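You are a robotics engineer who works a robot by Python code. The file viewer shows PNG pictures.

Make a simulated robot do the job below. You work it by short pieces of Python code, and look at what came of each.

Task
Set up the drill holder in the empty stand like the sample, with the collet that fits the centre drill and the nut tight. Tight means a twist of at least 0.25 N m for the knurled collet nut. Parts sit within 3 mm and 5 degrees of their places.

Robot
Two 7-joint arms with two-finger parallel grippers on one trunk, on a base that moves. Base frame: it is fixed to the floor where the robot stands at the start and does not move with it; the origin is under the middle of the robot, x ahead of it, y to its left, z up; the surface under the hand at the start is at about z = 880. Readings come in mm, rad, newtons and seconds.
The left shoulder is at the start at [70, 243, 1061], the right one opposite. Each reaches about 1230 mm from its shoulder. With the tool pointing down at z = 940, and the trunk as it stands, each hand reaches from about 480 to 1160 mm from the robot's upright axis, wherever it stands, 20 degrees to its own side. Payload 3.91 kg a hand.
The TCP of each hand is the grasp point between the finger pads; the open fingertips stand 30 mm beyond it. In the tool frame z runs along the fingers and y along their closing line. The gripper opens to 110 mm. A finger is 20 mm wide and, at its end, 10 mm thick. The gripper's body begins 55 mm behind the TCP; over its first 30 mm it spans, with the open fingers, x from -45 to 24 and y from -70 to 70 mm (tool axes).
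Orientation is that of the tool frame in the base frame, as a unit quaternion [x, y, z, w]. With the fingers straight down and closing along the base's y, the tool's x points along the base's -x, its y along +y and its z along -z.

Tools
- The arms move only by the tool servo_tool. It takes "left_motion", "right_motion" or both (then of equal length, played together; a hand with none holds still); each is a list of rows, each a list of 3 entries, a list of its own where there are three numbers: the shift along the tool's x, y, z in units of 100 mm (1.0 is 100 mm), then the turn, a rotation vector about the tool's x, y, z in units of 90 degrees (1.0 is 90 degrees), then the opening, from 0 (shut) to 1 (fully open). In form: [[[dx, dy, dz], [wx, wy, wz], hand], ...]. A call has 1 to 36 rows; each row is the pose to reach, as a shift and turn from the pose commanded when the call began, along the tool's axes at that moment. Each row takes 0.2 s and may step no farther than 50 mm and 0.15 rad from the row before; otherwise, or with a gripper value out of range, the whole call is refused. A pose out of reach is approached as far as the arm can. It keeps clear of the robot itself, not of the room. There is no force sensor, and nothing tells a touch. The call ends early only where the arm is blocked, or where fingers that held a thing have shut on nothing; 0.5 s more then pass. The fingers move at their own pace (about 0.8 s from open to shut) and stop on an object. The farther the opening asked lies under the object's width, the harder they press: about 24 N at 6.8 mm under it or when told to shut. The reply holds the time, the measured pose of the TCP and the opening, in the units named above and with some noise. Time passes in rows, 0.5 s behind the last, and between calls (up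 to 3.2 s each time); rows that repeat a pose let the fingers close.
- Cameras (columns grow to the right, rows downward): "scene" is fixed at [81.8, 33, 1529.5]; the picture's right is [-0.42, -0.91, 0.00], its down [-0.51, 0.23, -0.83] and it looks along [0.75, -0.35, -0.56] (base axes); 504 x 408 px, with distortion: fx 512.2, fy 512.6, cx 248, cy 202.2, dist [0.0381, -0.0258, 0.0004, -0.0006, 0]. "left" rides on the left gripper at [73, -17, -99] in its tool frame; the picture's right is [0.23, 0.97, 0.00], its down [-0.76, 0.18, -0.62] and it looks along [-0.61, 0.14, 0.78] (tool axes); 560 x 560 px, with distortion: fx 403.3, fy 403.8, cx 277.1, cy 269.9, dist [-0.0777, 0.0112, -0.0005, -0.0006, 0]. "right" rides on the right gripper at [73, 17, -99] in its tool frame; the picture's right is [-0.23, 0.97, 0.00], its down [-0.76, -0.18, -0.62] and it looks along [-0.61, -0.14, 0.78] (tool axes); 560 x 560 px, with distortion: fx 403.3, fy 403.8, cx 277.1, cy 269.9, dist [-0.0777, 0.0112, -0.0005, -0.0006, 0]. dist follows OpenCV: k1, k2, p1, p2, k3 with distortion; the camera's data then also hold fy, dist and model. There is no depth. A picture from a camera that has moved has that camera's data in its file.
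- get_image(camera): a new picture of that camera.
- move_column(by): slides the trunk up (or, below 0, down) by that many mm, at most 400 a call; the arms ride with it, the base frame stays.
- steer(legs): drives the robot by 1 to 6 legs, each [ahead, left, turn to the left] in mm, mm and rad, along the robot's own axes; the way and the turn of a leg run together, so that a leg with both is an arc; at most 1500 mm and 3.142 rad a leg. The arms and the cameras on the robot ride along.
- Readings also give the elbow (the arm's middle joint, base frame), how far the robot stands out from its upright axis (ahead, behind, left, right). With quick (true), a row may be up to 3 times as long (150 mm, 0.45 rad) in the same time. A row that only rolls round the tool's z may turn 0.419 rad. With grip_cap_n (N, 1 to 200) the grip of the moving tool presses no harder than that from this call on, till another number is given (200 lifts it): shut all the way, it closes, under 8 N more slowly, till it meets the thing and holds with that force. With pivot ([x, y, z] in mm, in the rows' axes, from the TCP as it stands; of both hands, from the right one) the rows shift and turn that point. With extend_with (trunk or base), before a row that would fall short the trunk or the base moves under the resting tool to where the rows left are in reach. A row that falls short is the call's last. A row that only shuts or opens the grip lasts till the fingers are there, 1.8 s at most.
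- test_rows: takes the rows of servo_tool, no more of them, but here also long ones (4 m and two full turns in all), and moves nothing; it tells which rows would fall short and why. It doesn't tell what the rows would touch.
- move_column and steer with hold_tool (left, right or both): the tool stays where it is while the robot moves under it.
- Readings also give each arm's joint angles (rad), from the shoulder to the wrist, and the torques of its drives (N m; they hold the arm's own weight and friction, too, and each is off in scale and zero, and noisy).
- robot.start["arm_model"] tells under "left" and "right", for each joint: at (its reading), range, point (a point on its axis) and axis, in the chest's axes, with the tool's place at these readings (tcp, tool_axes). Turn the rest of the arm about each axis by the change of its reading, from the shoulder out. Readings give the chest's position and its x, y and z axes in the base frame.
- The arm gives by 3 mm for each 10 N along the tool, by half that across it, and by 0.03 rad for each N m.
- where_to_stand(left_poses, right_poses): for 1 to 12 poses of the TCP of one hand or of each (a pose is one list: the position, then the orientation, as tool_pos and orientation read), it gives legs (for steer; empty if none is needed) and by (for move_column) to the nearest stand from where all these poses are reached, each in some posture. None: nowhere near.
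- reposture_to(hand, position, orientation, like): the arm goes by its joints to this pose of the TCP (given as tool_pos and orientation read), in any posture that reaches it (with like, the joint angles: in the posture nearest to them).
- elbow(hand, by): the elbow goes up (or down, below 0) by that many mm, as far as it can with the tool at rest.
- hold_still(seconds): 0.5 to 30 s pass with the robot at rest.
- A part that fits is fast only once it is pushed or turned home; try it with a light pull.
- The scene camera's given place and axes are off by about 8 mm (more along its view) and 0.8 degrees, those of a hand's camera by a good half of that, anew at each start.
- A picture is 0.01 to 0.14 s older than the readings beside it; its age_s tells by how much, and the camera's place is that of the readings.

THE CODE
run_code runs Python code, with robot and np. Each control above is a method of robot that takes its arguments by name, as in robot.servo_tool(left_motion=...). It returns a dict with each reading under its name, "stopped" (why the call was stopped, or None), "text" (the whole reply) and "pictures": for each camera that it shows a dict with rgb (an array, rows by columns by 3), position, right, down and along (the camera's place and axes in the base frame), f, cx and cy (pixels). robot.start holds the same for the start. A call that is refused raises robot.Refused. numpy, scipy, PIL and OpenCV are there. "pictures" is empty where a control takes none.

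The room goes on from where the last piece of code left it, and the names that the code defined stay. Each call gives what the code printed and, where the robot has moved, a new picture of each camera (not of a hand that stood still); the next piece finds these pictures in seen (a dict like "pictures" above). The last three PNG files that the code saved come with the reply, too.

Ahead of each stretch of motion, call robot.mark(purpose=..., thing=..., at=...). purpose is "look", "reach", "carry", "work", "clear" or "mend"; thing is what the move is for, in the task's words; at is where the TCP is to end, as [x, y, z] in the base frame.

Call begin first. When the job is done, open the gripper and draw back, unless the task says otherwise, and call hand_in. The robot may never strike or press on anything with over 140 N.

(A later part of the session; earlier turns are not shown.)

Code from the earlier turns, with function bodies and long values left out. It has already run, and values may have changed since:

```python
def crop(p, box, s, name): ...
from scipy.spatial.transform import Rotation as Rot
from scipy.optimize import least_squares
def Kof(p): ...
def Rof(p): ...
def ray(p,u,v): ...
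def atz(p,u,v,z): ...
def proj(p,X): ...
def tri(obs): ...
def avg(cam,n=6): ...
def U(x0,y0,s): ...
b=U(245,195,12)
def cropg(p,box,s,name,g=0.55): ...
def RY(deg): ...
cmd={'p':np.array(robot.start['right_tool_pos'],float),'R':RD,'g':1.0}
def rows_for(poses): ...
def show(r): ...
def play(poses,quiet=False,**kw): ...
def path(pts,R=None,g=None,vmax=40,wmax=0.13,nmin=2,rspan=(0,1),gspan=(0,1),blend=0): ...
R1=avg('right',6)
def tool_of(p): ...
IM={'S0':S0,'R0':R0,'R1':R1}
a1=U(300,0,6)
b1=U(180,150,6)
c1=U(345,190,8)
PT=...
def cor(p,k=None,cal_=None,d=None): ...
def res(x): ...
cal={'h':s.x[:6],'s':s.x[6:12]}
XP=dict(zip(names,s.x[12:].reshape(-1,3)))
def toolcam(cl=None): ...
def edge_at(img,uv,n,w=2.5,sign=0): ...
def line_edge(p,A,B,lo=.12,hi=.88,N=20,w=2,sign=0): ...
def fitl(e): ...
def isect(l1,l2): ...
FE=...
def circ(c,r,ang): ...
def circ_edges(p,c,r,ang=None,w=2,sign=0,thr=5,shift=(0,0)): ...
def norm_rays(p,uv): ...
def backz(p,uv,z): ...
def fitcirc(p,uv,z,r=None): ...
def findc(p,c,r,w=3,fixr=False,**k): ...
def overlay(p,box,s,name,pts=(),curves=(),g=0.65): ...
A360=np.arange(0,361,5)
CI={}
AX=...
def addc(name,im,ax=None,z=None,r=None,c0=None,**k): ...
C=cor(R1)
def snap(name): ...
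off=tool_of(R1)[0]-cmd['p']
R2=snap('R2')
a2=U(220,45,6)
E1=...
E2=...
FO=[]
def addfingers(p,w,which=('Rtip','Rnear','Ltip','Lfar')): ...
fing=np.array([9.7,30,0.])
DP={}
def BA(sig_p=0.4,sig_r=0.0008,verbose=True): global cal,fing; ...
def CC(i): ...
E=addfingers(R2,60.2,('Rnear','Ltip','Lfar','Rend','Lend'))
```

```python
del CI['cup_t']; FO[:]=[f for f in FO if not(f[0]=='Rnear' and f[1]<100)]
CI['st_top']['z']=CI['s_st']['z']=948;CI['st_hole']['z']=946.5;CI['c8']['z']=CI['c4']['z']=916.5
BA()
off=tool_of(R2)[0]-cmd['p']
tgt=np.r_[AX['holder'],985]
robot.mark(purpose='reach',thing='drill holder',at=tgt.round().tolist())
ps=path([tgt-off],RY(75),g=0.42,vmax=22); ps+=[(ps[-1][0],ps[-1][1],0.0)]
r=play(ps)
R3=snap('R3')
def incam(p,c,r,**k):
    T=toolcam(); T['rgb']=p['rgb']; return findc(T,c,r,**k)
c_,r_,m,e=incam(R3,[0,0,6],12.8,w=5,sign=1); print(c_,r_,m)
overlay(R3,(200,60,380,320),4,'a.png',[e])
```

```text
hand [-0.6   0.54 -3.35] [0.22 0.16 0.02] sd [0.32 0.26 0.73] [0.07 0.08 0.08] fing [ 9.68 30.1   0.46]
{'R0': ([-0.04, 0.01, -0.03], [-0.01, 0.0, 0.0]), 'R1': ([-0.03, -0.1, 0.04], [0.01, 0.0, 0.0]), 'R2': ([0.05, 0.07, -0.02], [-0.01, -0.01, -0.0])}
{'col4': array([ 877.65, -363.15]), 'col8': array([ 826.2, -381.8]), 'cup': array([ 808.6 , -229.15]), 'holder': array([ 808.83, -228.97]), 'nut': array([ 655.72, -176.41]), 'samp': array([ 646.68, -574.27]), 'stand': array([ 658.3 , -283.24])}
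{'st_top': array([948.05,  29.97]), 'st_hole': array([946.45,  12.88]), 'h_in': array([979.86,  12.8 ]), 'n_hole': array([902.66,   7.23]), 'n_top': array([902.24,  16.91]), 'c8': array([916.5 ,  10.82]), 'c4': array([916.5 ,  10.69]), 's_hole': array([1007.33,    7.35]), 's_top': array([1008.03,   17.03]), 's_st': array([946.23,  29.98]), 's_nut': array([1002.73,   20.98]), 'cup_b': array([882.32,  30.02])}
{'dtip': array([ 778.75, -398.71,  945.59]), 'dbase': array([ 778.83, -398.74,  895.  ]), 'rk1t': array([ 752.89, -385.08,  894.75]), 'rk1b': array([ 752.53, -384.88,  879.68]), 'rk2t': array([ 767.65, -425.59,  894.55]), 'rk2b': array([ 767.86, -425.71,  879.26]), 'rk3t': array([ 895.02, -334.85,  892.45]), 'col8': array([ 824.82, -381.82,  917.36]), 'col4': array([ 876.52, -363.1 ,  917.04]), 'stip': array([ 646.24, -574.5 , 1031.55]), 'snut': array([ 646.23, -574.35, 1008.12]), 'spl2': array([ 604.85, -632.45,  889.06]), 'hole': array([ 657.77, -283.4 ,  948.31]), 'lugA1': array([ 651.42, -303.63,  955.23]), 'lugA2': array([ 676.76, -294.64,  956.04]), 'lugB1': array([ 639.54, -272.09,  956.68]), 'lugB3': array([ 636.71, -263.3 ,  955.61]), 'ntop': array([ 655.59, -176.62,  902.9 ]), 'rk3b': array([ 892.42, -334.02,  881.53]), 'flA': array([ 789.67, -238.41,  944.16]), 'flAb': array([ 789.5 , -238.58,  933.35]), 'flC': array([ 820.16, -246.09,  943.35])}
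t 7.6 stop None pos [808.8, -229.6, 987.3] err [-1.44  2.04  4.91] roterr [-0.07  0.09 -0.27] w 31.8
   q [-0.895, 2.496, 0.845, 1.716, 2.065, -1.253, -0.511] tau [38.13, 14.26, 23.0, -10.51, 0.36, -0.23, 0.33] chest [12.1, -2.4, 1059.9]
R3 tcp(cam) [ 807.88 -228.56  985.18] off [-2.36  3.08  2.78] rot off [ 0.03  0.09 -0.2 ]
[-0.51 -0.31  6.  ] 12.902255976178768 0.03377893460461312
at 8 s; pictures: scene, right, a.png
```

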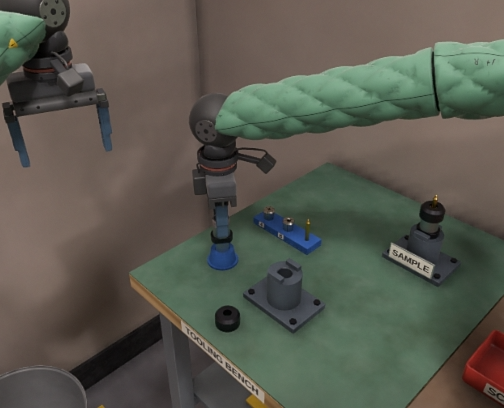

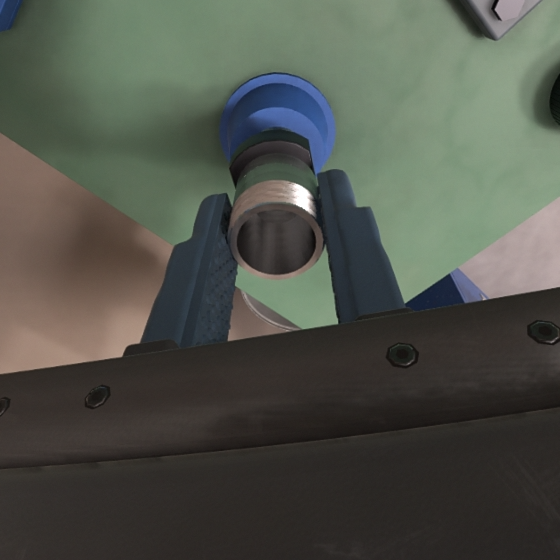

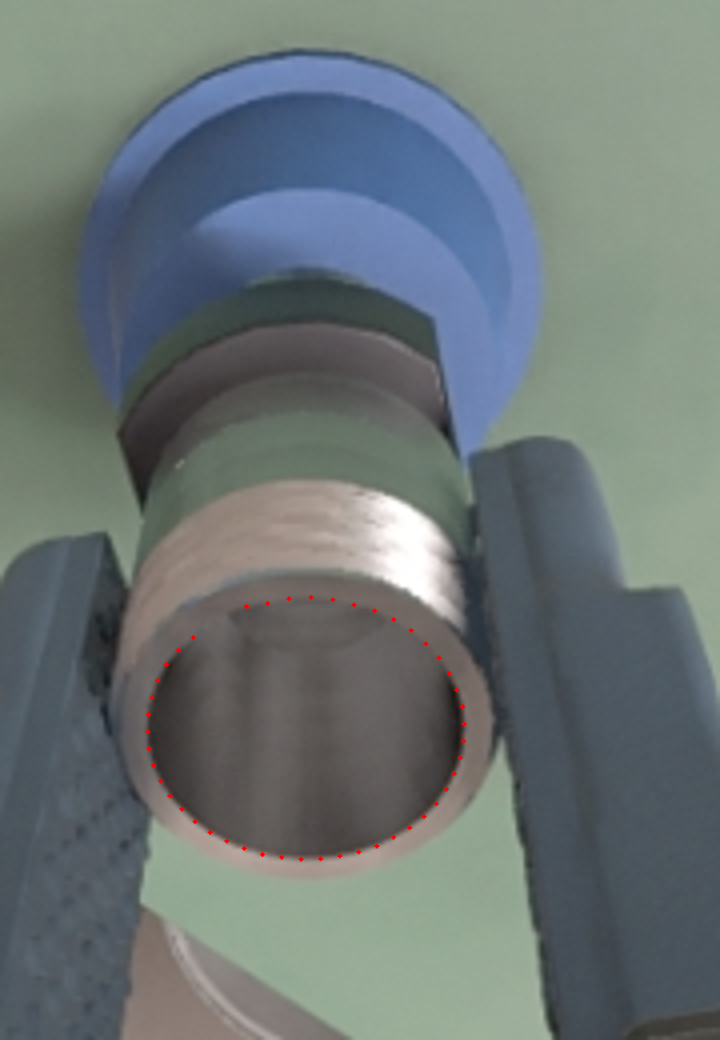

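```python
robot.mark(purpose='carry',thing='drill holder',at=[658,-283,1000])
off=np.array([-1.3,3.0,3.0])
p0=cmd['p'].copy()
ps=path([p0+[0,0,108],np.r_[AX['stand'],1088]-off],RY(19.7),vmax=28,blend=45,rspan=(0.28,1))
r=play(ps)
R4=snap('R4')
c_,r_,m,e=incam(R4,[0,0,5.3],12.8,w=5,sign=1); print(c_,r_,m)
overlay(CC('R4'),(200,40,380,300),4,'a.png',[e],[circ(np.r_[AX['stand'],948],30,A360),circ(np.r_[AX['stand'],946.5],12.9,A360)])
cropg(R4['scene'],(240,170,340,320),6,'b.png')
```

```text
t 10.9 stop None pos [658.0, -283.5, 1088.0] err [-1.6   2.74  3.  ] roterr [ 0.13 -0.09  0.22] w 31.8
   q [-0.56, 2.3, 0.752, 2.016, 2.133, -1.356, 0.501] tau [32.29, 28.99, 24.3, -14.88, 0.23, 0.07, 0.34] chest [10.9, -1.7, 1061.2]
R4 tcp(cam) [ 657.41 -280.43 1087.36] off [-2.18  5.82  2.36] rot off [ 0.16 -0.1   0.14]
[-0.01 -0.21  5.3 ] 12.825137263978847 0.032325363606426905
at 11 s; pictures: scene, right, a.png, b.png
```

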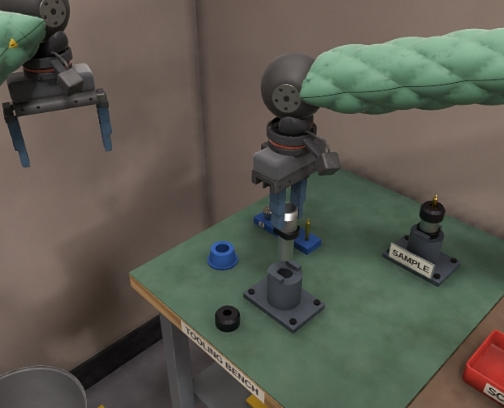

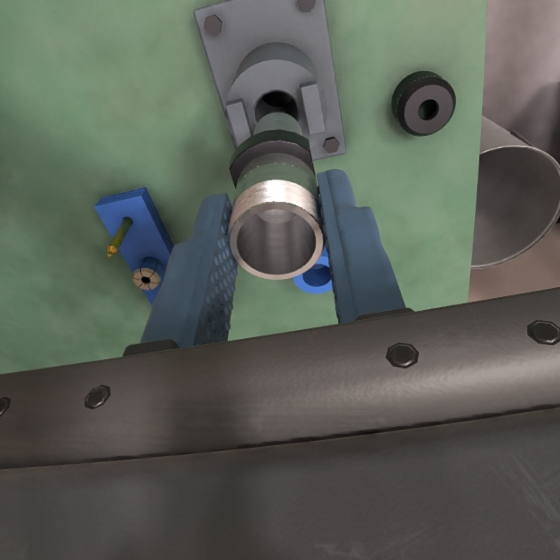

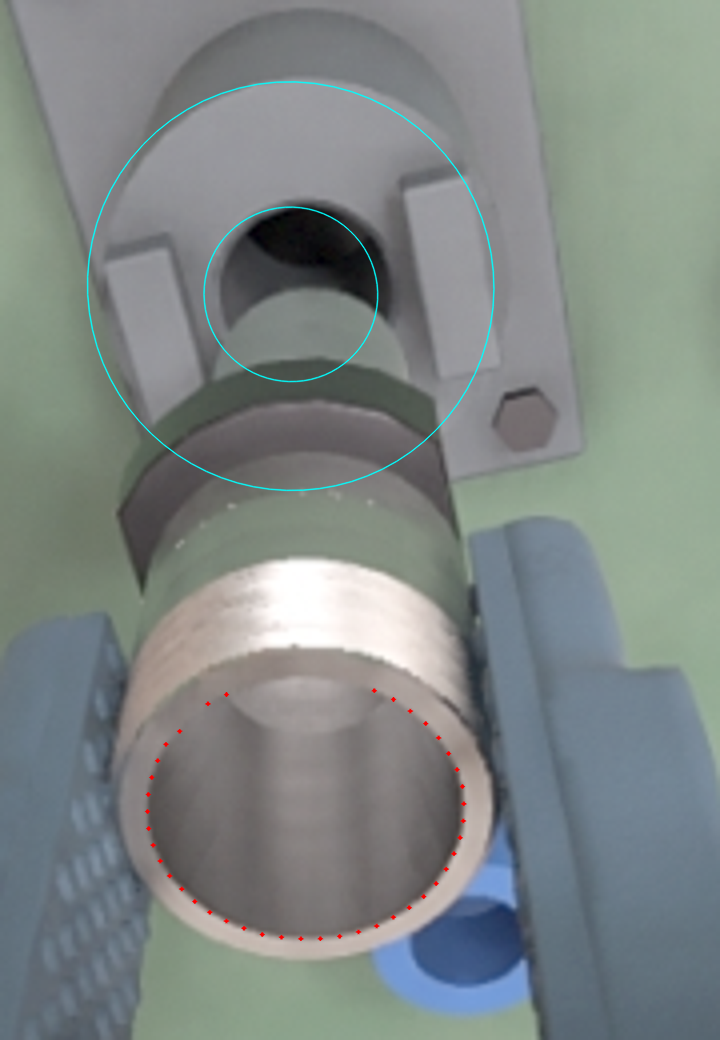

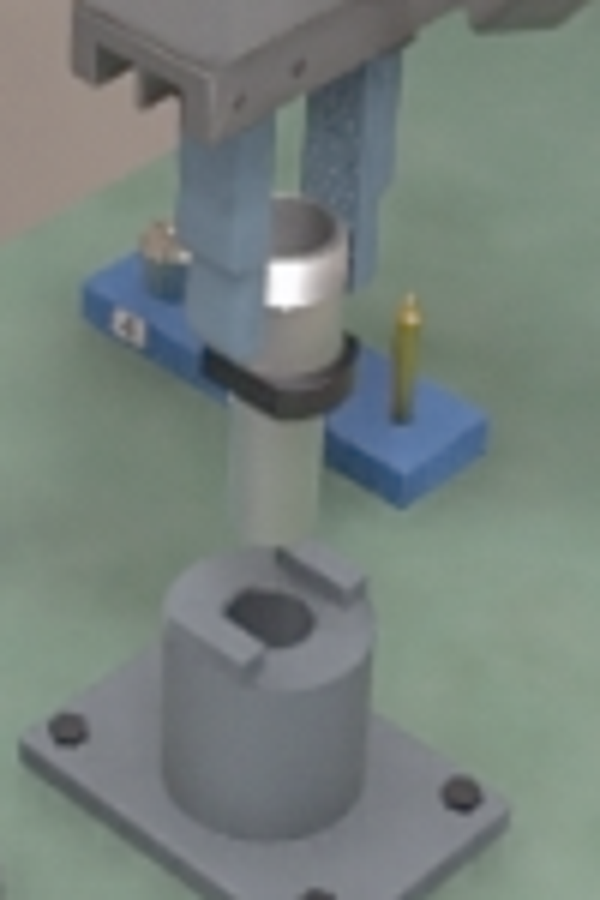

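```python
def shiftinit(im,ax,cfound): DP[im]=DP.get(im,np.zeros(6))+np.r_[AX[ax]-cfound[:2],0,0,0,0]
def addc(name,im,ax=None,z=None,r=None,c0=None,**k):
    if name not in CI: CI[name]={'ax':ax,'z':z,'r':r,'obs':{}}
    C=CI[name]; c,r,m,e=findc(CC(im),np.r_[AX[C['ax']] if c0 is None else c0,C['z']],C['r'],**k); C['obs'][im]=e
    print(name,im,c,round(r,2),round(m,2),len(e)); return e
DP['R4']=np.array([1.3,-2,0,0,0,0.])
E=[addc('st_top','R4',ang=np.arange(145,255,4),w=2),addc('st_hole','R4',ang=np.arange(100,300,6),w=2,sign=1),addc('n_top','R4',sign=-1),addc('n_hole','R4',sign=1),addc('c8','R4',w=1.5),
addc('st_base','R4','stand',888,30,ang=np.arange(150,250,4),w=2.5)]
addc('st_base','R1',ang=np.arange(190,300,4),w=2.5)
overlay(CC('R4'),(180,0,470,170),4,'a.png',E); overlay(CC('R4'),(85,175,185,305),7,'b.png',E)
cropg(R4,(220,70,340,190),8,'c.png')
```

```text
st_top R4 [ 658.88 -283.04  948.05] 29.97 0.05 28
st_hole R4 [ 658.47 -283.13  946.45] 12.74 0.22 34
n_top R4 [ 656.11 -175.92  902.24] 16.98 0.08 48
n_hole R4 [ 656.15 -175.97  902.66] 7.31 0.07 48
c8 R4 [ 826.7  -381.32  916.5 ] 10.79 0.1 48
st_base R4 [ 659.24 -282.93  888.  ] 30.23 0.06 25
st_base R1 [ 658.9  -282.33  888.  ] 30.55 0.04 24
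at 11 s; pictures: a.png, b.png, c.png
```

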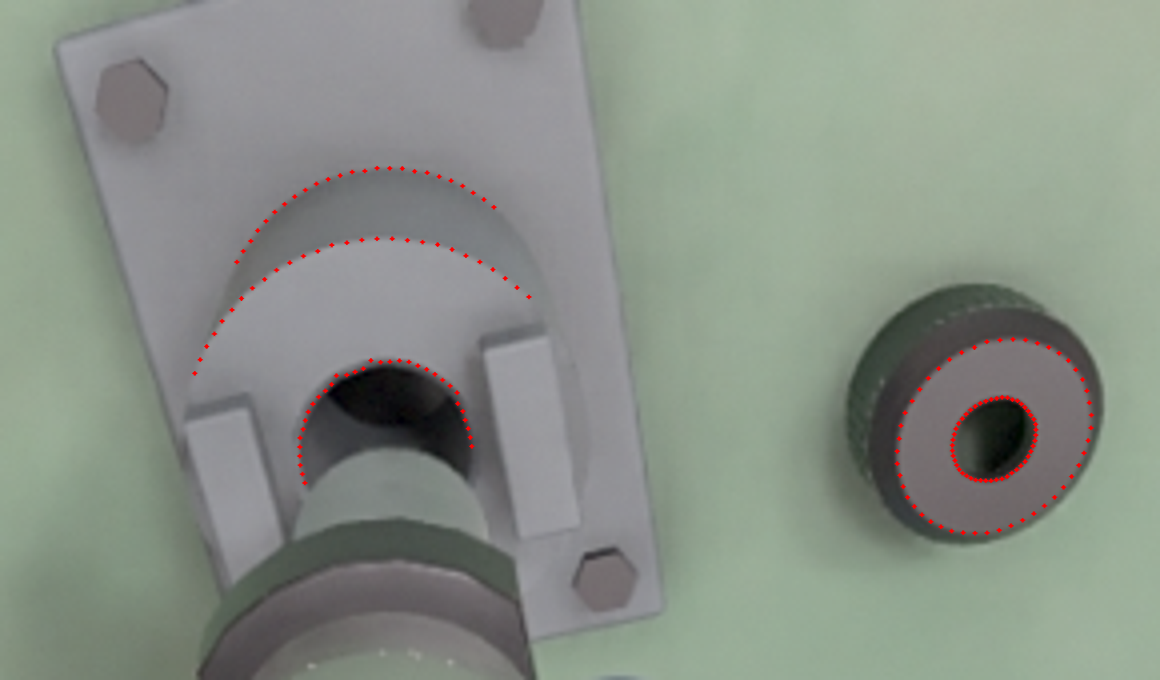

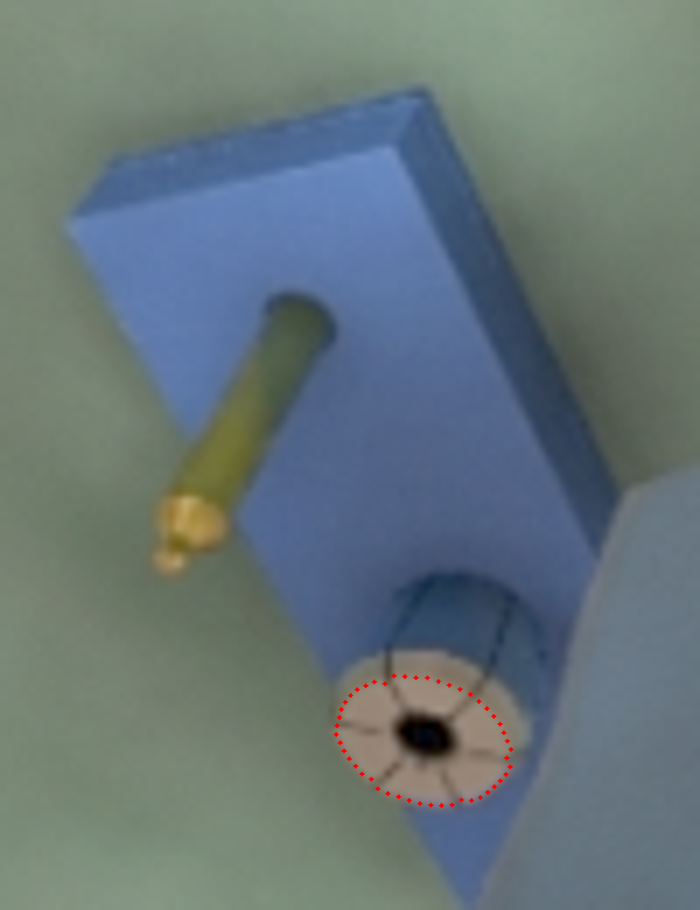

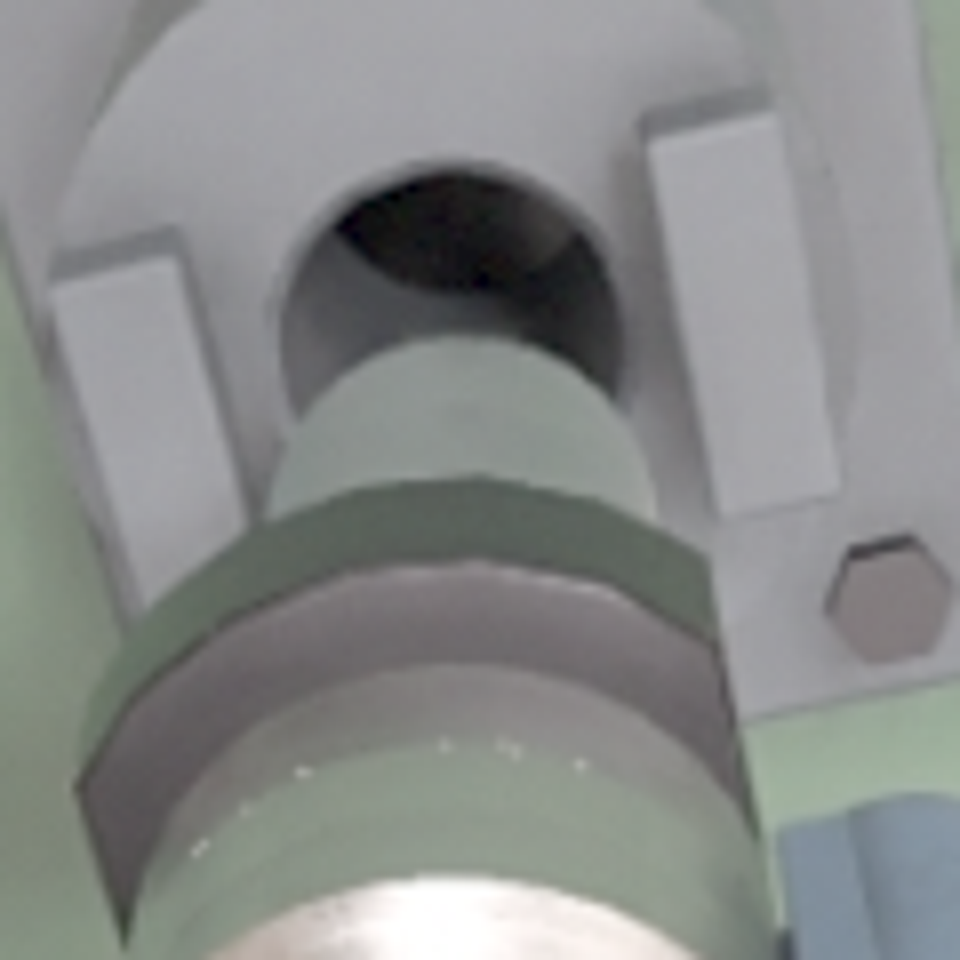

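```python
b4=U(85,175,7);c4=U(220,70,8)
del CI['st_hole']['obs']['R4']
for n,uv in {'dtip':b4(168,567),'dbase':b4(300,322),'rk1t':b4(393,146),'rk1b':b4(427,86),'rk2t':b4(66,221),'rk2b':b4(115,157),'lugA1':c4(178,254),'lugB1':c4(645,142),'lugB3':c4(776,112)}.items(): PT[n]['R4']=uv
PT['lugB2']={'R1':a1(700,610),'R4':c4(720,520)}
for k in ['col8','col4','hole']: PT.pop(k,None)
addc('cup_b','R3',ang=np.arange(165,345,5),w=3)
BA(1.0,0.0015)
def toolpose(i):
    t,Rw=tool_of(IM[i]); d=DP.get(i,np.zeros(6)); return t+d[:3],Rot.from_rotvec(d[3:]).as_matrix()@Rw
for i in ['R2','R3','R4']: t,Rw=toolpose(i); print(i,t,t-IM[i]['cmd']['p'],(Rot.from_matrix(Rw)*IM[i]['cmd']['R'].inv()).as_rotvec(degrees=True))
C=CC('R4'); t,Rw=toolpose('R4')
ct,r_,m,e=findc(C,t-[0,0,5.3],12.8,sign=1); print('top',ct,r_)
for dz in (96,100,104):
    cb,r_,m,e=findc(C,t-[0,0,dz],12.3,ang=np.arange(130,280,5),w=3); print('bot',cb,r_,m)
zf=ct[2]-36
A=atz(C,*c4(76,790),zf);B=atz(C,*c4(720,645),zf); print(A,B,np.degrees(np.arctan2(*(B-A)[1::-1]))-90,np.linalg.norm(A-B))
def dirof(e,z):
    X=backz(C,e,z)[:,:2]; l=fitl(X); return round(np.degrees(np.arctan(-l[0]/l[1])),2),round(abs(l@np.r_[AX['stand'],1]),2)
print('flats',dirof(line_edge(R4,c4(76,790),c4(120,945)),zf),dirof(line_edge(R4,c4(720,645),c4(760,840)),zf))
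print('lugs',dirof(line_edge(R4,c4(645,142),c4(720,520)),956),dirof(line_edge(R4,c4(178,254),c4(248,520),w=1),956))
Sc=cor(R4['scene'])
overlay(Sc,(240,170,340,320),6,'a.png',[],[circ(ct,15,A360),circ(ct-[0,0,95],12.5,A360),circ(np.r_[AX['stand'],948],30,A360)])
```

```text
cup_b R3 [ 807.78 -229.01  882.32] 29.91 0.05 36
hand [-0.55  0.62 -3.32] [0.25 0.12 0.03] sd [0.35 0.27 0.73] [0.07 0.1  0.09] fing [ 9.68 30.06  0.46]
{'R0': ([-0.32, -0.0, -0.22], [-0.01, 0.02, 0.0]), 'R1': ([-0.43, 0.13, 0.21], [0.03, 0.03, 0.04]), 'R2': ([-0.07, 0.55, -0.11], [-0.01, -0.02, 0.01]), 'R3': ([0.65, 0.14, 0.3], [-0.0, -0.01, 0.0]), 'R4': ([0.09, -1.7, -0.11], [-0.04, -0.07, -0.03])}
{'col4': array([ 877.47, -362.81]), 'col8': array([ 826.13, -381.49]), 'cup': array([ 808.66, -228.51]), 'holder': array([ 808.79, -228.42]), 'nut': array([ 655.45, -175.65]), 'samp': array([ 646.44, -574.36]), 'stand': array([ 657.99, -282.83])}
{'st_top': array([947.78,  30.02]), 'st_hole': array([946.15,  12.9 ]), 'h_in': array([979.63,  12.82]), 'n_hole': array([902.02,   7.29]), 'n_top': array([901.61,  16.98]), 'c8': array([916.34,  10.82]), 'c4': array([916.5,  10.7]), 's_hole': array([1007.27,    7.35]), 's_top': array([1007.97,   17.02]), 's_st': array([946.3 ,  29.97]), 's_nut': array([1002.77,   20.95]), 'cup_b': array([881.7 ,  30.07]), 'st_base': array([890.7 ,  30.19])}
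{'dtip': array([ 779.17, -398.41,  944.42]), 'dbase': array([ 779.11, -398.55,  893.92]), 'rk1t': array([ 753.15, -384.84,  893.69]), 'rk1b': array([ 752.8 , -384.66,  878.71]), 'rk2t': array([ 767.7 , -425.58,  893.91]), 'rk2b': array([ 768.13, -425.53,  877.8 ]), 'rk3t': array([ 895.27, -334.43,  891.89]), 'stip': array([ 646.1 , -574.57, 1031.01]), 'snut': array([ 646.11, -574.43, 1007.5 ]), 'spl2': array([ 604.69, -632.7 ,  888.06]), 'lugA1': array([ 651.15, -303.14,  954.54]), 'lugA2': array([ 676.57, -294.17,  955.52]), 'lugB1': array([ 639.27, -271.63,  956.27]), 'lugB3': array([ 636.42, -262.88,  955.31]), 'ntop': array([ 655.31, -175.9 ,  902.35]), 'rk3b': array([ 892.71, -333.62,  880.85]), 'flA': array([ 789.64, -237.83,  943.8 ]), 'flAb': array([ 789.48, -237.99,  932.95]), 'flC': array([ 820.18, -245.53,  943.01]), 'lugB2': array([ 665.09, -262.2 ,  955.86])}
R2 [ 809.22 -229.36 1033.53] [-1.47  3.21  2.5 ] [-0.29 -0.1   0.06]
R3 [ 808.53 -228.42  985.48] [-1.71  3.22  3.08] [ 0.03  0.08 -0.2 ]
R4 [ 657.5  -282.12 1087.25] [-2.1   4.12  2.25] [ 0.12 -0.17  0.11]
top [ 657.64 -282.28 1081.95] 12.833301102670475
bot [ 655.49 -282.25  991.25] 12.181961556909334 0.025483308100835877
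bot [ 656.94 -282.09  987.25] 12.413667765635855 0.026029137429723015
bot [ 658.42 -281.92  983.25] 12.676309123021024 0.026576418817866987
[ 650.04 -301.33 1045.95] [ 639.33 -272.07 1045.95] 20.102189980873135 31.163522635869363
flats (np.float64(19.09), np.float64(15.03)) (np.float64(20.74), np.float64(16.79))
lugs (np.float64(20.13), np.float64(16.97)) (np.float64(19.74), np.float64(16.89))
at 11 s; pictures: a.png
```

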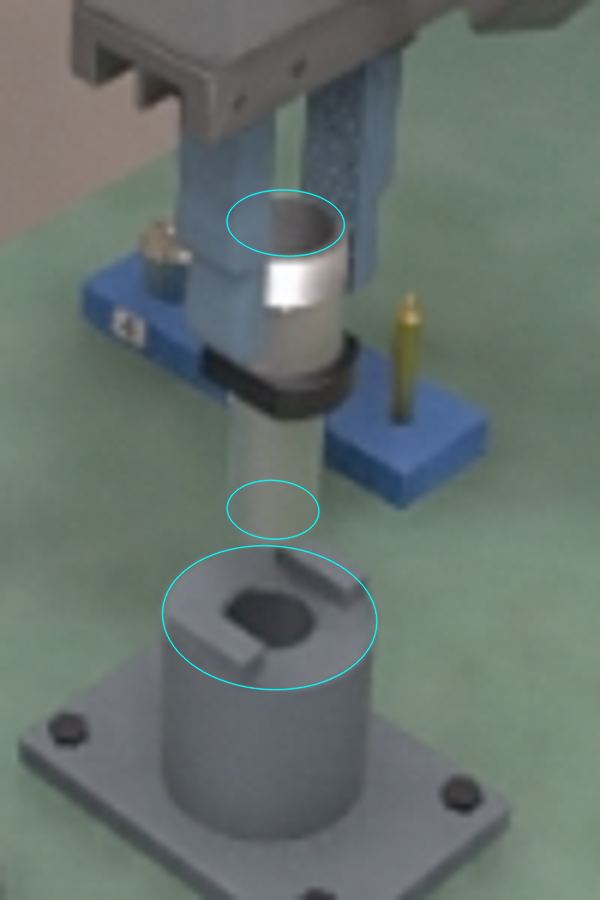

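```python
robot.mark(purpose='carry',thing='drill holder',at=[658,-283,999])
p4=cmd['p'].copy(); d=np.array([0.5,-0.6,0])
ps=[(p4+d+[0,0,-z],cmd['R'],0) for z in (10,22,31,36,40,45,52)]
r=play(ps)
R5=snap('R5')
c_,r_,m,e=incam(R5,[0,0,5.3],12.8,w=4,sign=1); print(c_,r_,m)
def locate(im,specs,w=4):
    # refine the tool pose of a picture from known circles
    obs=[]
    for n,k in specs:
        C=CI[n]; c,r,m,e=findc(CC(im),np.r_[AX[C['ax']],C['z']],C['r'],fixr=True,**{'w':w,**k}); obs.append((C,e)); print('  ',n,c[:2]-AX[C['ax']],round(m,2),len(e))
    def res(d):
        P=cor(IM[im],d=d); o=[d/np.r_[1,1,1,[0.0015]*3]]
        for C,e in obs:
            X=backz(P,e,C['z']); o.append((np.linalg.norm(X[:,:2]-AX[C['ax']],axis=1)-C['r'])*403/((X-P['position'])@P['along'])/0.6)
        return np.concatenate(o)
    DP[im]=least_squares(res,np.zeros(6),loss='soft_l1',x_scale='jac').x
    t,Rw=toolpose(im); print(im,'tcp',t,'off',t-IM[im]['cmd']['p'],(Rot.from_matrix(Rw)*IM[im]['cmd']['R'].inv()).as_rotvec(degrees=True)); return [e for C,e in obs]
E=locate('R5',[('st_top',dict(ang=np.arange(150,250,4))),('st_base',dict(ang=np.arange(160,240,4))),('n_top',dict(sign=-1)),('n_hole',dict(sign=1))])
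overlay(R5,(180,0,500,300),3,'a.png',E)
```

```text
t 12.7 stop None pos [659.0, -284.3, 1036.1] err [-1.1   2.54  3.1 ] roterr [ 0.25 -0.07  0.34] w 31.8
   q [-0.606, 2.295, 0.714, 2.054, 2.073, -1.281, 0.522] tau [31.18, 27.23, 24.7, -14.89, 0.17, -0.44, 0.31] chest [11.3, -1.6, 1061.2]
R5 tcp(cam) [ 658.23 -284.26 1035.52] off [-1.86  2.58  2.52] rot off [ 0.26 -0.06  0.22]
[-0.03 -0.2   5.3 ] 12.82245205490195 0.007712137004208586
   st_top [ 0.14 -0.66] 0.04 25
Traceback (most recent call last):
  File "code9", line 19, in findc
    e=circ_edges(p,c,r,w=ww,**k); c,r,m=fitcirc(p,e,c[2],r if fixr else None)
                                        ~~~~~~~^^^^^^^^^^^^^^^^^^^^^^^^^^^^^^
  File "code9", line 13, in fitcirc
    X=backz(p,uv,z)[:,:2]
      ~~~~~^^^^^^^^
  File "code9", line 11, in backz
    d=norm_rays(p,uv)@Rof(p).T; return p['position']+d*((z-p['position'][2])/d[:,2])[:,None]
      ~~~~~~~~~^^^^^^
  File "code9", line 9, in norm_rays
    n=cv2.undistortPointsIter(np.array(uv,float).reshape(-1,1,2),Kof(p),np.array(p['dist']),None,None,(3,50,1e-9))[:,0]; return np.c_[n,np.ones(len(n))]
      ~~~~~~~~~~~~~~~~~~~~~~~^^^^^^^^^^^^^^^^^^^^^^^^^^^^^^^^^^^^^^^^^^^^^^^^^^^^^^^^^^^^^^^^^^^^^^^^^^^^^^^^^^^^^
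cv2.error: OpenCV(4.12.0) /io/opencv/modules/calib3d/src/undistort.dispatch.cpp:347: error: (-215:Assertion failed) CV_IS_MAT(_src) && CV_IS_MAT(_dst) && (_src->rows == 1 || _src->cols == 1) && (_dst->rows == 1 || _dst->cols == 1) && _src->cols + _src->rows - 1 == _dst->rows + _dst->cols - 1 && (CV_MAT_TYPE(_src->type) == CV_32FC2 || CV_MAT_TYPE(_src->type) == CV_64FC2) && (CV_MAT_TYPE(_dst->type) == CV_32FC2 || CV_MAT_TYPE(_dst->type) == CV_64FC2) in function 'cvUndistortPointsInternal'
at 13 s; pictures: scene, right
```

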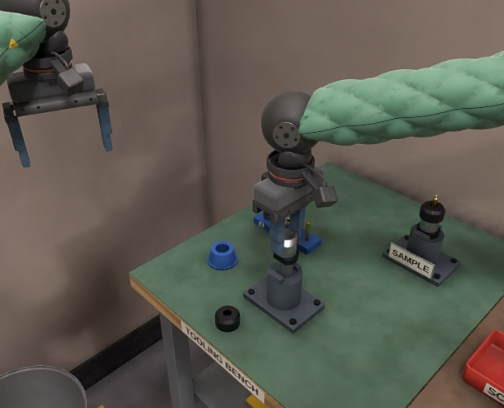

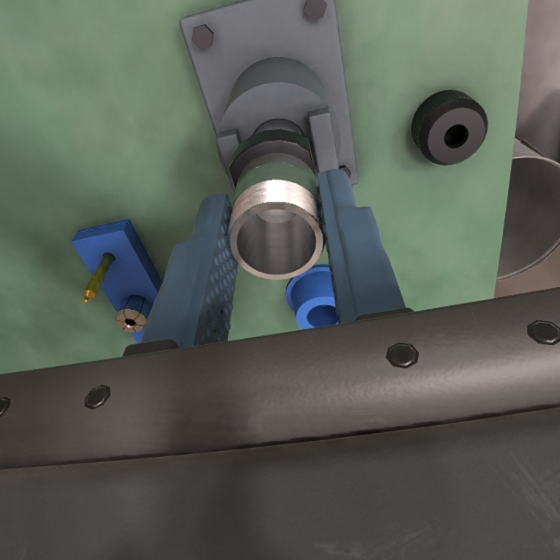

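```python
ps=[(p4+d+[0,0,-z],cmd['R'],0) for z in (61,71,78,83,87,89.5)]
r=play(ps)
R6=snap('R6')
c_,r_,m,e=incam(R6,[0,0,5.3],12.8,w=4,sign=1); print(c_,r_,m)
E=locate('R5',[('st_top',dict(ang=np.arange(150,250,4))),('n_top',dict(sign=-1)),('n_hole',dict(sign=1))])
E=locate('R6',[('st_top',dict(ang=np.arange(150,250,4))),('n_top',dict(sign=-1)),('n_hole',dict(sign=1))])
overlay(R6,(180,0,500,300),3,'a.png',E)
cropg(R6['scene'],(240,200,340,320),7,'b.png')
```

```text
t 14.2 stop None pos [659.2, -285.3, 1002.1] err [-0.9   1.54  6.6 ] roterr [ 0.15 -0.21  0.34] w 31.8
   q [-0.641, 2.299, 0.689, 2.073, 2.033, -1.229, 0.538] tau [25.94, 23.2, 17.2, -10.65, -0.42, -0.5, 0.3] chest [10.6, -1.4, 1059.6]
R6 tcp(cam) [ 658.06 -283.7  1001.68] off [-2.03  3.15  6.18] rot off [ 0.13 -0.2   0.21]
[-0.04 -0.2   5.3 ] 12.815055071170796 0.030479463893088976
   st_top [ 0.14 -0.66] 0.04 25
   n_top [ 0.17 -0.19] 0.07 38
   n_hole [ 0.16 -0.25] 0.06 48
R5 tcp [ 658.27 -283.61 1034.67] off [-1.83  3.23  1.67] [ 0.25 -0.07  0.21]
   st_top [-63.92 -19.04] 0.0 1
   n_top [ 0.11 -0.05] 0.06 34
   n_hole [ 0.08 -0.13] 0.05 48
R6 tcp [ 658.5  -283.3  1001.25] off [-1.6   3.54  5.75] [ 0.11 -0.15  0.36]
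at 14 s; pictures: scene, right, a.png, b.png
```

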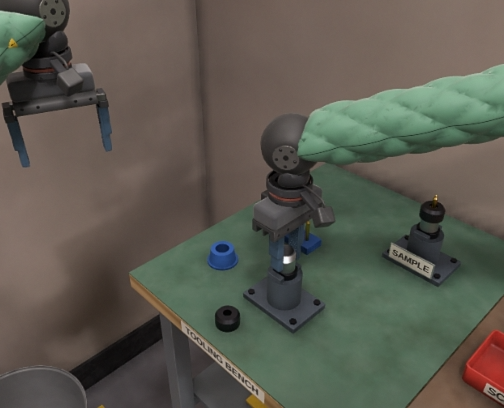

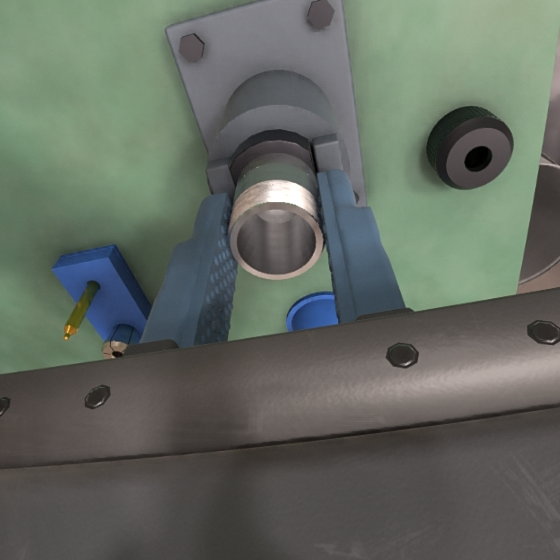

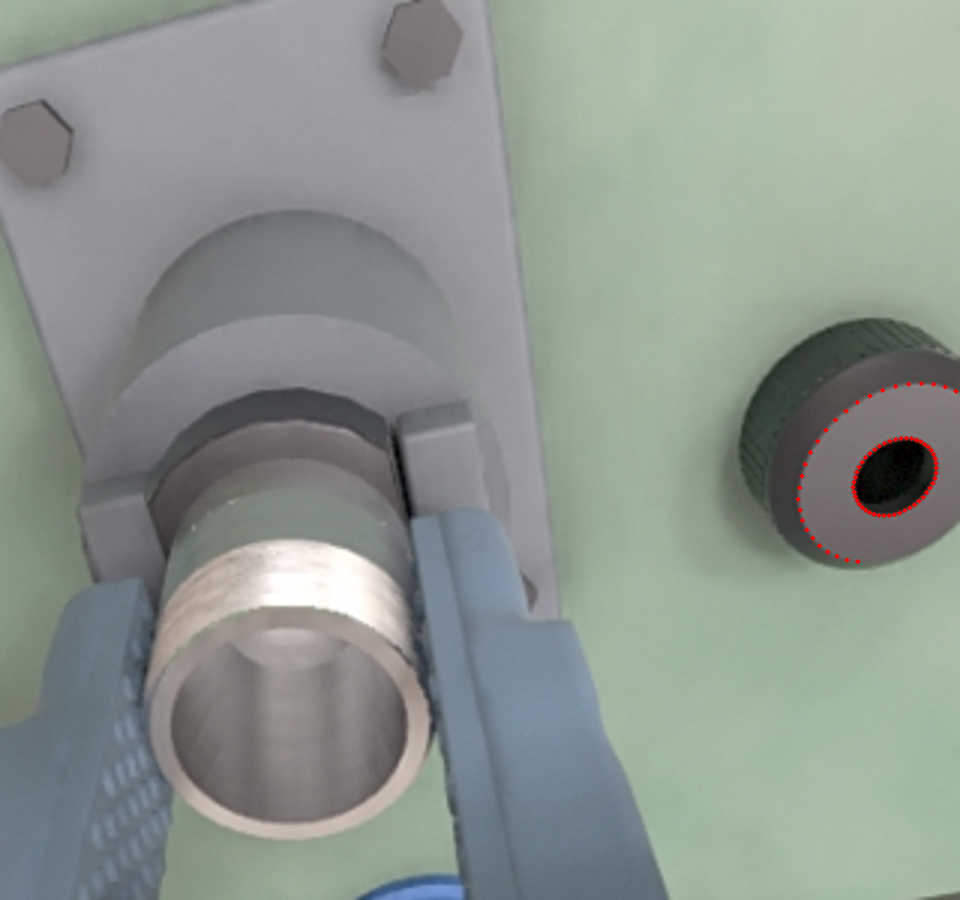

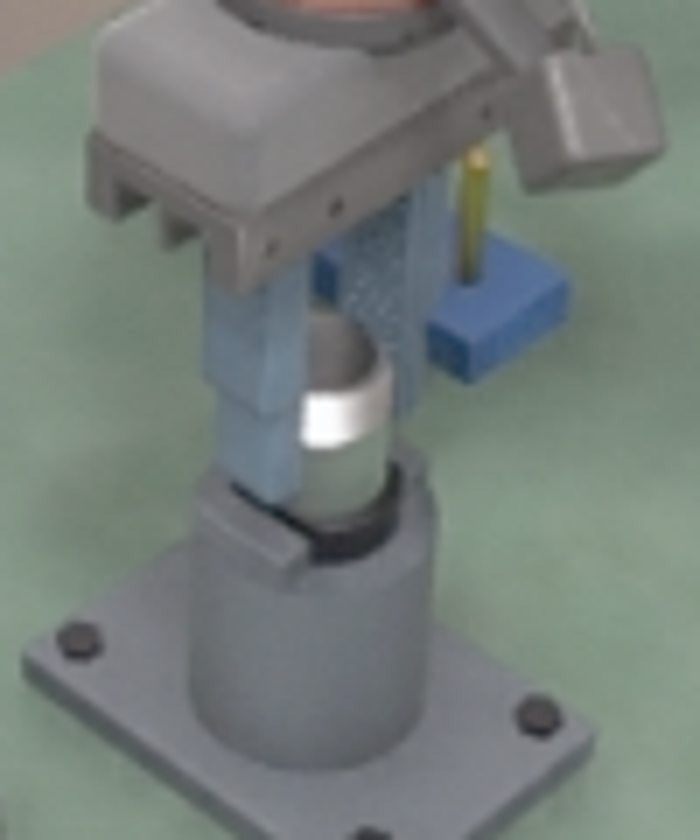

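```python
C=CC('R6'); e6=U(180,0,3)
for nm,uv,rr in [('stand rim',e6(300,315),30),('flange bottom',e6(295,388),21),('flange top',e6(295,423),21)]:
    zs=np.arange(940,965,0.1); print(nm,zs[np.argmin([abs(np.linalg.norm(atz(C,*uv,z)[:2]-(AX['stand'] if rr==30 else [658.4,-283.2]))-rr) for z in zs])])
robot.mark(purpose='clear',thing='drill holder',at=[658,-283,1045])
off=np.array([-1.7,3.2,2.6])
p=cmd['p'].copy()
r=play([(p+[0,0,3],cmd['R'],0.30),(p+[0,0,3.5],cmd['R'],0.42),(p+[0,0,8],cmd['R'],0.45),(p+[0,0,25],cmd['R'],0.45),(p+[0,0,45],cmd['R'],0.45)])
robot.mark(purpose='reach',thing='collet that fits the centre drill (8 mm)',at=[826,-381,936])
ps=path([np.r_[AX['col8'],1045]-off,np.r_[AX['col8'],968]-off],RY(19.7),g=0.42,blend=60,vmax=42)
r=play(ps)
R7=snap('R7')
overlay(CC('R7'),(180,0,380,280),4,'a.png',[],[circ(np.r_[AX['col8'],916.3],10.8,A360)])
cropg(R7['scene'],(240,190,340,320),7,'b.png')
```

```text
stand rim 949.7000000000022
flange bottom 949.2000000000021
flange top 961.4000000000049
t 16.0 stop None pos [658.1, -283.4, 1044.7] err [-2.    3.44  4.2 ] roterr [-0.04  0.23  0.11] w 49.8
   q [-0.602, 2.3, 0.723, 2.046, 2.086, -1.299, 0.518] tau [29.76, 26.21, 23.78, -11.17, -0.05, -0.29, 0.34] chest [10.4, -1.5, 1060.2]
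t 18.6 stop None pos [824.9, -382.8, 966.9] err [-2.93  1.89  1.5 ] roterr [ 0.02 -0.11  0.22] w 46.8
   q [-0.848, 2.356, 0.702, 1.644, 2.051, -1.255, 0.216] tau [37.95, 23.66, 24.38, -11.26, 0.08, 0.08, 0.38] chest [12.7, -1.9, 1059.3]
R7 tcp(cam) [ 825.08 -382.34  967.36] off [-2.74  2.34  1.96] rot off [-0.03  0.03  0.16]
at 19 s; pictures: scene, right, a.png, b.png
```

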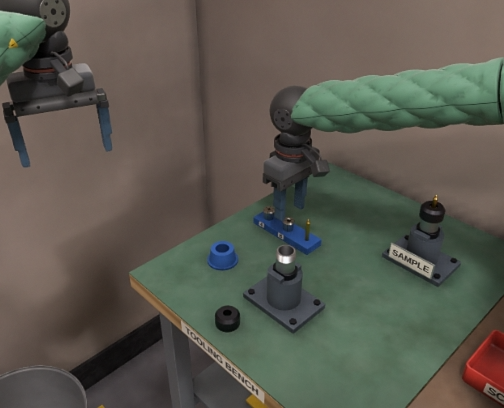

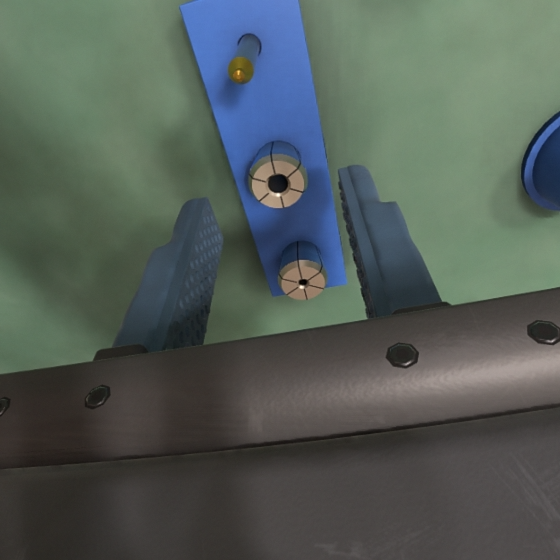

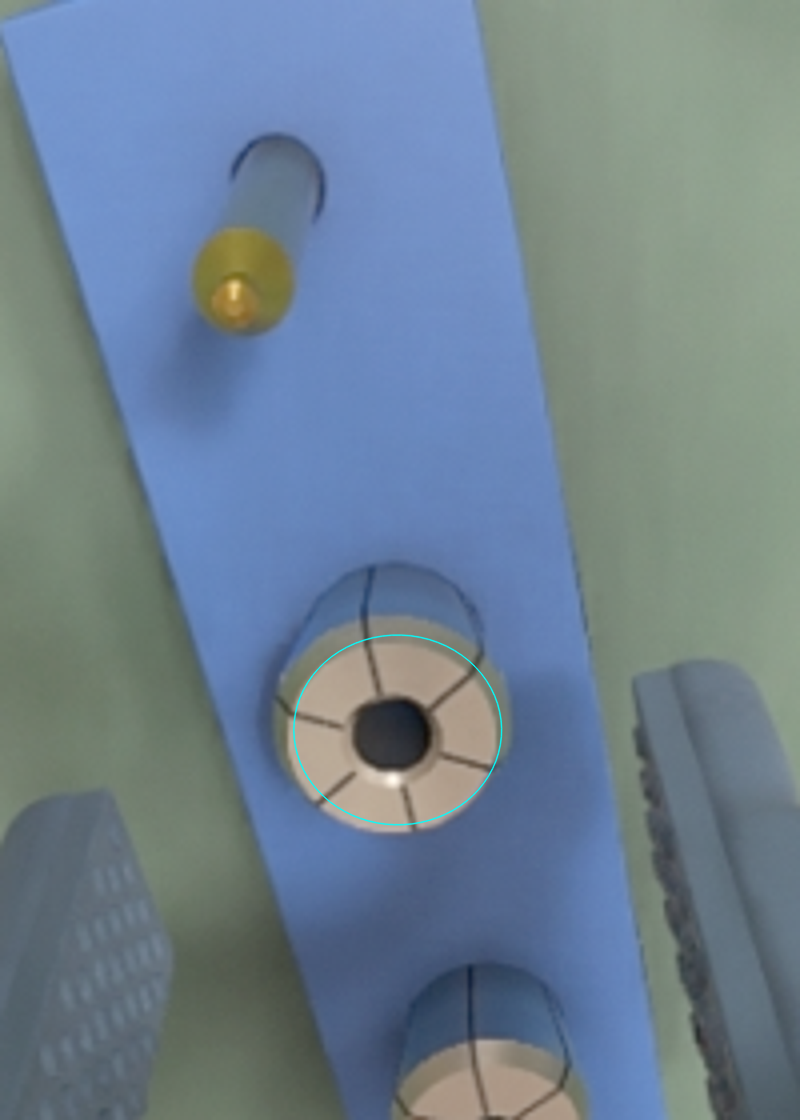

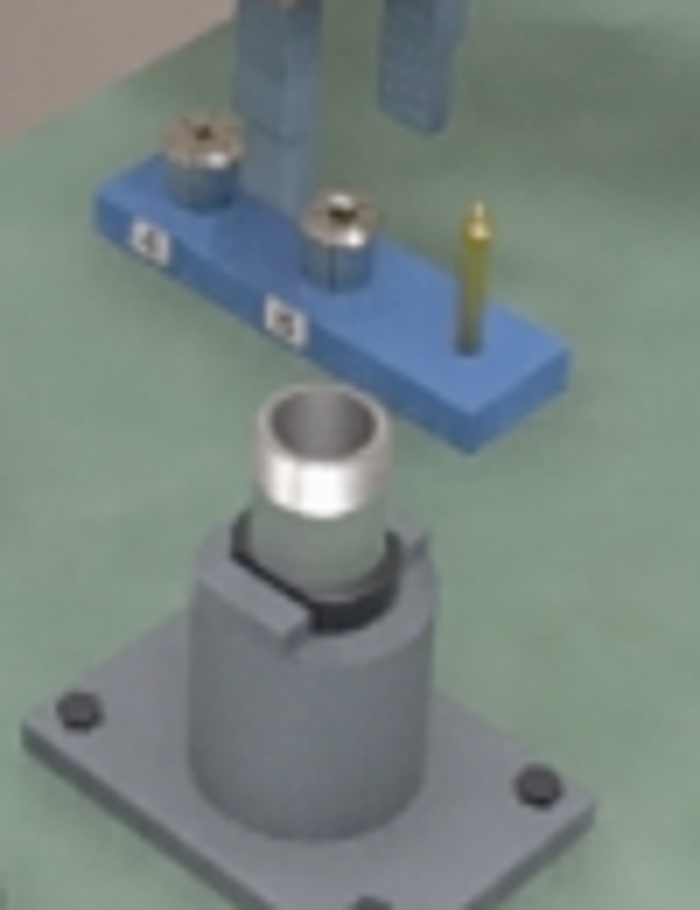

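```python
g7=U(180,0,4)
E=[addc('c8','R7',w=2,c0=AX['col8']+[0.9,-0.6]),addc('c4','R7',w=2,c0=AX['col4']+[0.5,-0.6]),addc('cup_b','R7',ang=np.arange(215,340,5),w=2.5,sign=-1)]
PT['dtip']['R7']=g7(233,309);PT['dbase']['R7']=g7(278,184)
E5=[addc('st_top','R5',ang=np.arange(150,250,4),w=2),addc('n_top','R5',sign=-1),addc('n_hole','R5',sign=1),addc('c8','R5',w=1.5)]
addc('n_top','R6',sign=-1);addc('n_hole','R6',sign=1);addc('st_top','R6',ang=np.arange(150,250,4),w=2,thr=2)
BA(1.0,0.0015)
C=CC('R7'); zc=CI['c8']['z']
for nm,c0,r0_,k in [('bore8',np.r_[AX['col8'],zc-1],4.1,dict(sign=1,w=1.5,ang=np.arange(-80,120,8))),('cham8',np.r_[AX['col8'],zc],5.2,dict(w=1,ang=np.arange(-80,120,8))),('bore4',np.r_[AX['col4'],zc-1],2.1,dict(sign=1,w=1.5)),
   ('wide',np.r_[AX['col8'],zc-3],12.8,dict(w=1.5,ang=np.arange(100,300,6))),('drill',np.r_[XP['dtip'][:2],937],4,dict(w=3)),('dhole',XP['dbase'],4.4,dict(w=2,sign=1,ang=np.arange(110,280,8))),('chole',np.r_[AX['col8'],894],11,dict(w=2,sign=1,ang=np.arange(140,260,6)))]:
    c_,r_,m,e=findc(C,c0,r0_,**k); print(nm,c_,r_,m); E.append(e)
overlay(C,(200,20,360,310),4,'a.png',E)
t,Rw=toolpose('R7'); print(t,t-cmd['p'])
```

```text
c8 R7 [ 827.1  -381.96  916.34] 10.87 0.04 48
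c4 R7 [ 878.79 -363.24  916.5 ] 10.85 0.06 45
cup_b R7 [ 809.1  -227.82  881.7 ] 30.11 0.06 21
st_top R5 [ 657.94 -282.86  947.78] 29.97 0.03 25
n_top R5 [ 655.48 -175.55  901.61] 17.03 0.05 38
n_hole R5 [ 655.44 -175.7   902.02] 7.32 0.06 48
c8 R5 [ 825.48 -381.22  916.34] 10.71 0.11 43
n_top R6 [ 655.53 -175.54  901.61] 17.04 0.04 34
n_hole R6 [ 655.44 -175.7   902.02] 7.31 0.05 48
st_top R6 [ 658.29 -282.88  947.78] 29.87 0.04 25
hand [-0.52  0.7  -3.19] [0.28 0.1  0.05] sd [0.33 0.25 0.72] [0.07 0.09 0.09] fing [ 9.68 30.1   0.45]
{'R0': ([-0.21, -0.06, -0.21], [0.0, 0.02, -0.0]), 'R1': ([-0.39, -0.06, 0.55], [0.03, 0.05, 0.05]), 'R2': ([-0.18, 0.25, 0.2], [-0.01, -0.01, 0.0]), 'R3': ([0.57, -0.09, 0.35], [-0.0, -0.01, 0.0]), 'R4': ([0.21, -1.99, 0.13], [-0.01, -0.04, -0.01]), 'R5': ([0.06, 0.44, -0.29], [-0.04, -0.03, 0.01]), 'R6': ([0.04, 0.1, -0.05], [-0.0, -0.02, -0.02]), 'R7': ([-0.2, 0.26, -0.89], [-0.01, -0.02, -0.01])}
{'col4': array([ 878.38, -363.08]), 'col8': array([ 826.51, -381.77]), 'cup': array([ 808.53, -228.89]), 'holder': array([ 808.59, -228.85]), 'nut': array([ 655.56, -176.  ]), 'samp': array([ 646.64, -574.45]), 'stand': array([ 658.07, -283.1 ])}
{'st_top': array([948.23,  29.99]), 'st_hole': array([946.61,  12.89]), 'h_in': array([980.3 ,  12.79]), 'n_hole': array([902.42,   7.3 ]), 'n_top': array([902.16,  16.98]), 'c8': array([916.27,  10.81]), 'c4': array([915.91,  10.81]), 's_hole': array([1007.2 ,    7.35]), 's_top': array([1007.9 ,   17.02]), 's_st': array([946.45,  29.97]), 's_nut': array([1002.72,   20.95]), 'cup_b': array([882.32,  29.98]), 'st_base': array([891.06,  30.13])}
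{'dtip': array([ 779.56, -398.71,  944.4 ]), 'dbase': array([ 779.16, -398.7 ,  894.19]), 'rk1t': array([ 753.37, -385.09,  893.79]), 'rk1b': array([ 753.03, -384.91,  878.81]), 'rk2t': array([ 767.9 , -425.83,  894.04]), 'rk2b': array([ 768.34, -425.78,  877.92]), 'rk3t': array([ 895.02, -334.65,  892.45]), 'stip': array([ 646.25, -574.65, 1031.08]), 'snut': array([ 646.27, -574.52, 1007.58]), 'spl2': array([ 604.91, -632.77,  888.13]), 'lugA1': array([ 651.25, -303.38,  954.91]), 'lugA2': array([ 676.66, -294.41,  955.88]), 'lugB1': array([ 639.37, -271.89,  956.66]), 'lugB3': array([ 636.52, -263.16,  955.72]), 'ntop': array([ 655.43, -176.25,  902.8 ]), 'rk3b': array([ 892.59, -333.87,  881.15]), 'flA': array([ 789.52, -238.2 ,  944.45]), 'flAb': array([ 789.36, -238.36,  933.61]), 'flC': array([ 819.97, -245.91,  943.73]), 'lugB2': array([ 665.17, -262.48,  956.29])}
bore8 [ 826.43 -381.79  915.27] 4.190992216577913 0.004557332104186074
cham8 [ 826.4  -381.79  916.27] 5.302191754499986 0.03788126123700497
bore4 [ 877.95 -363.14  915.27] 2.1070326802736474 0.059743881276630884
wide [ 826.54 -381.73  913.27] 12.517266249132337 0.039715000964218206
drill [ 779.34 -398.59  937.  ] 3.913104353523148 0.025698414896225596
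dhole [ 779.43 -398.64  894.19] 4.776274662046141 0.0183751339530418
chole [ 826.68 -381.7   894.  ] 10.958593878202633 0.0459918736085978
[ 824.89 -382.08  966.47] [-2.94  2.6   1.07]
at 19 s; pictures: a.png
```

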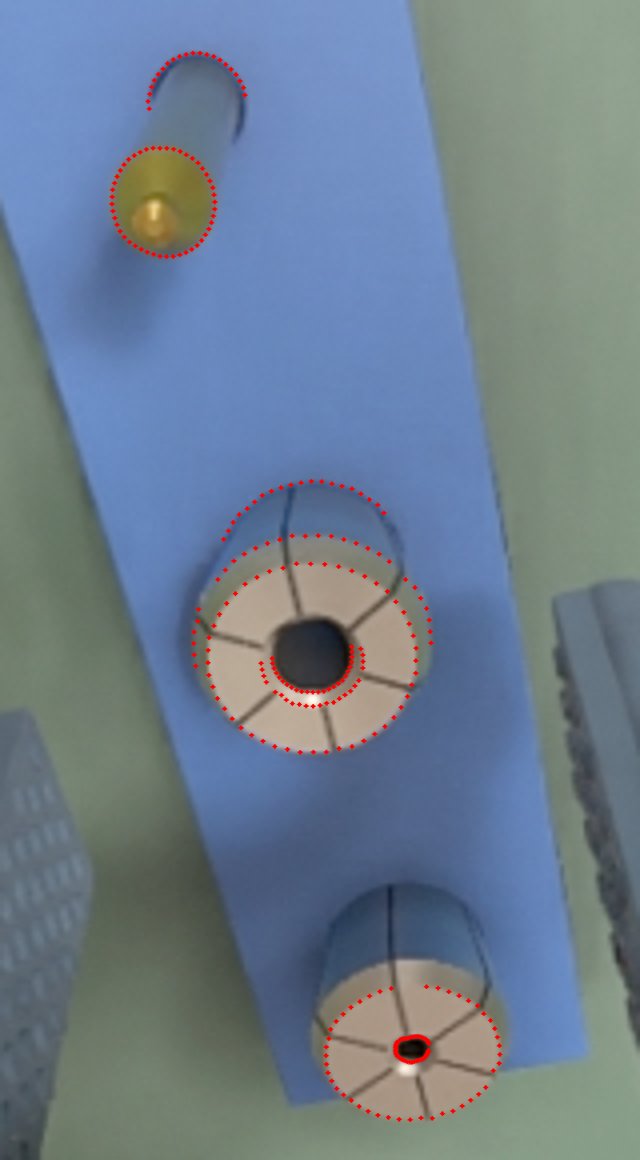

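```python
off=t-cmd['p']; tgt=np.r_[AX['col8'],937.6]
robot.mark(purpose='reach',thing='collet that fits the centre drill (8 mm)',at=tgt.round().tolist())
ps=path([tgt-off],g=0.34,vmax=14); ps+=[(ps[-1][0],ps[-1][1],0.0)]
r=play(ps,grip_cap_n=14)
R8=snap('R8')
c_,r_,m,e=incam(R8,[0,0,21.3],10.8,w=3); print(c_,r_,m)
overlay(R8,(200,100,380,300),5,'a.png',[e])
```

```text
t 21.1 stop None pos [827.7, -381.9, 940.2] err [-1.75  2.47  3.67] roterr [ 0.13 -0.09  0.22] w 24.3
   q [-0.88, 2.358, 0.693, 1.646, 2.037, -1.216, 0.22] tau [39.28, 20.93, 22.38, -11.61, 0.33, -0.4, 0.37] chest [12.7, -1.9, 1059.3]
R8 tcp(cam) [ 826.02 -382.21  939.63] off [-3.43  2.16  3.1 ] rot off [0.21 0.   0.17]
[ 2.4   0.01 21.3 ] 10.731739036057077 0.08336159520233188
at 21 s; pictures: scene, right, a.png
```

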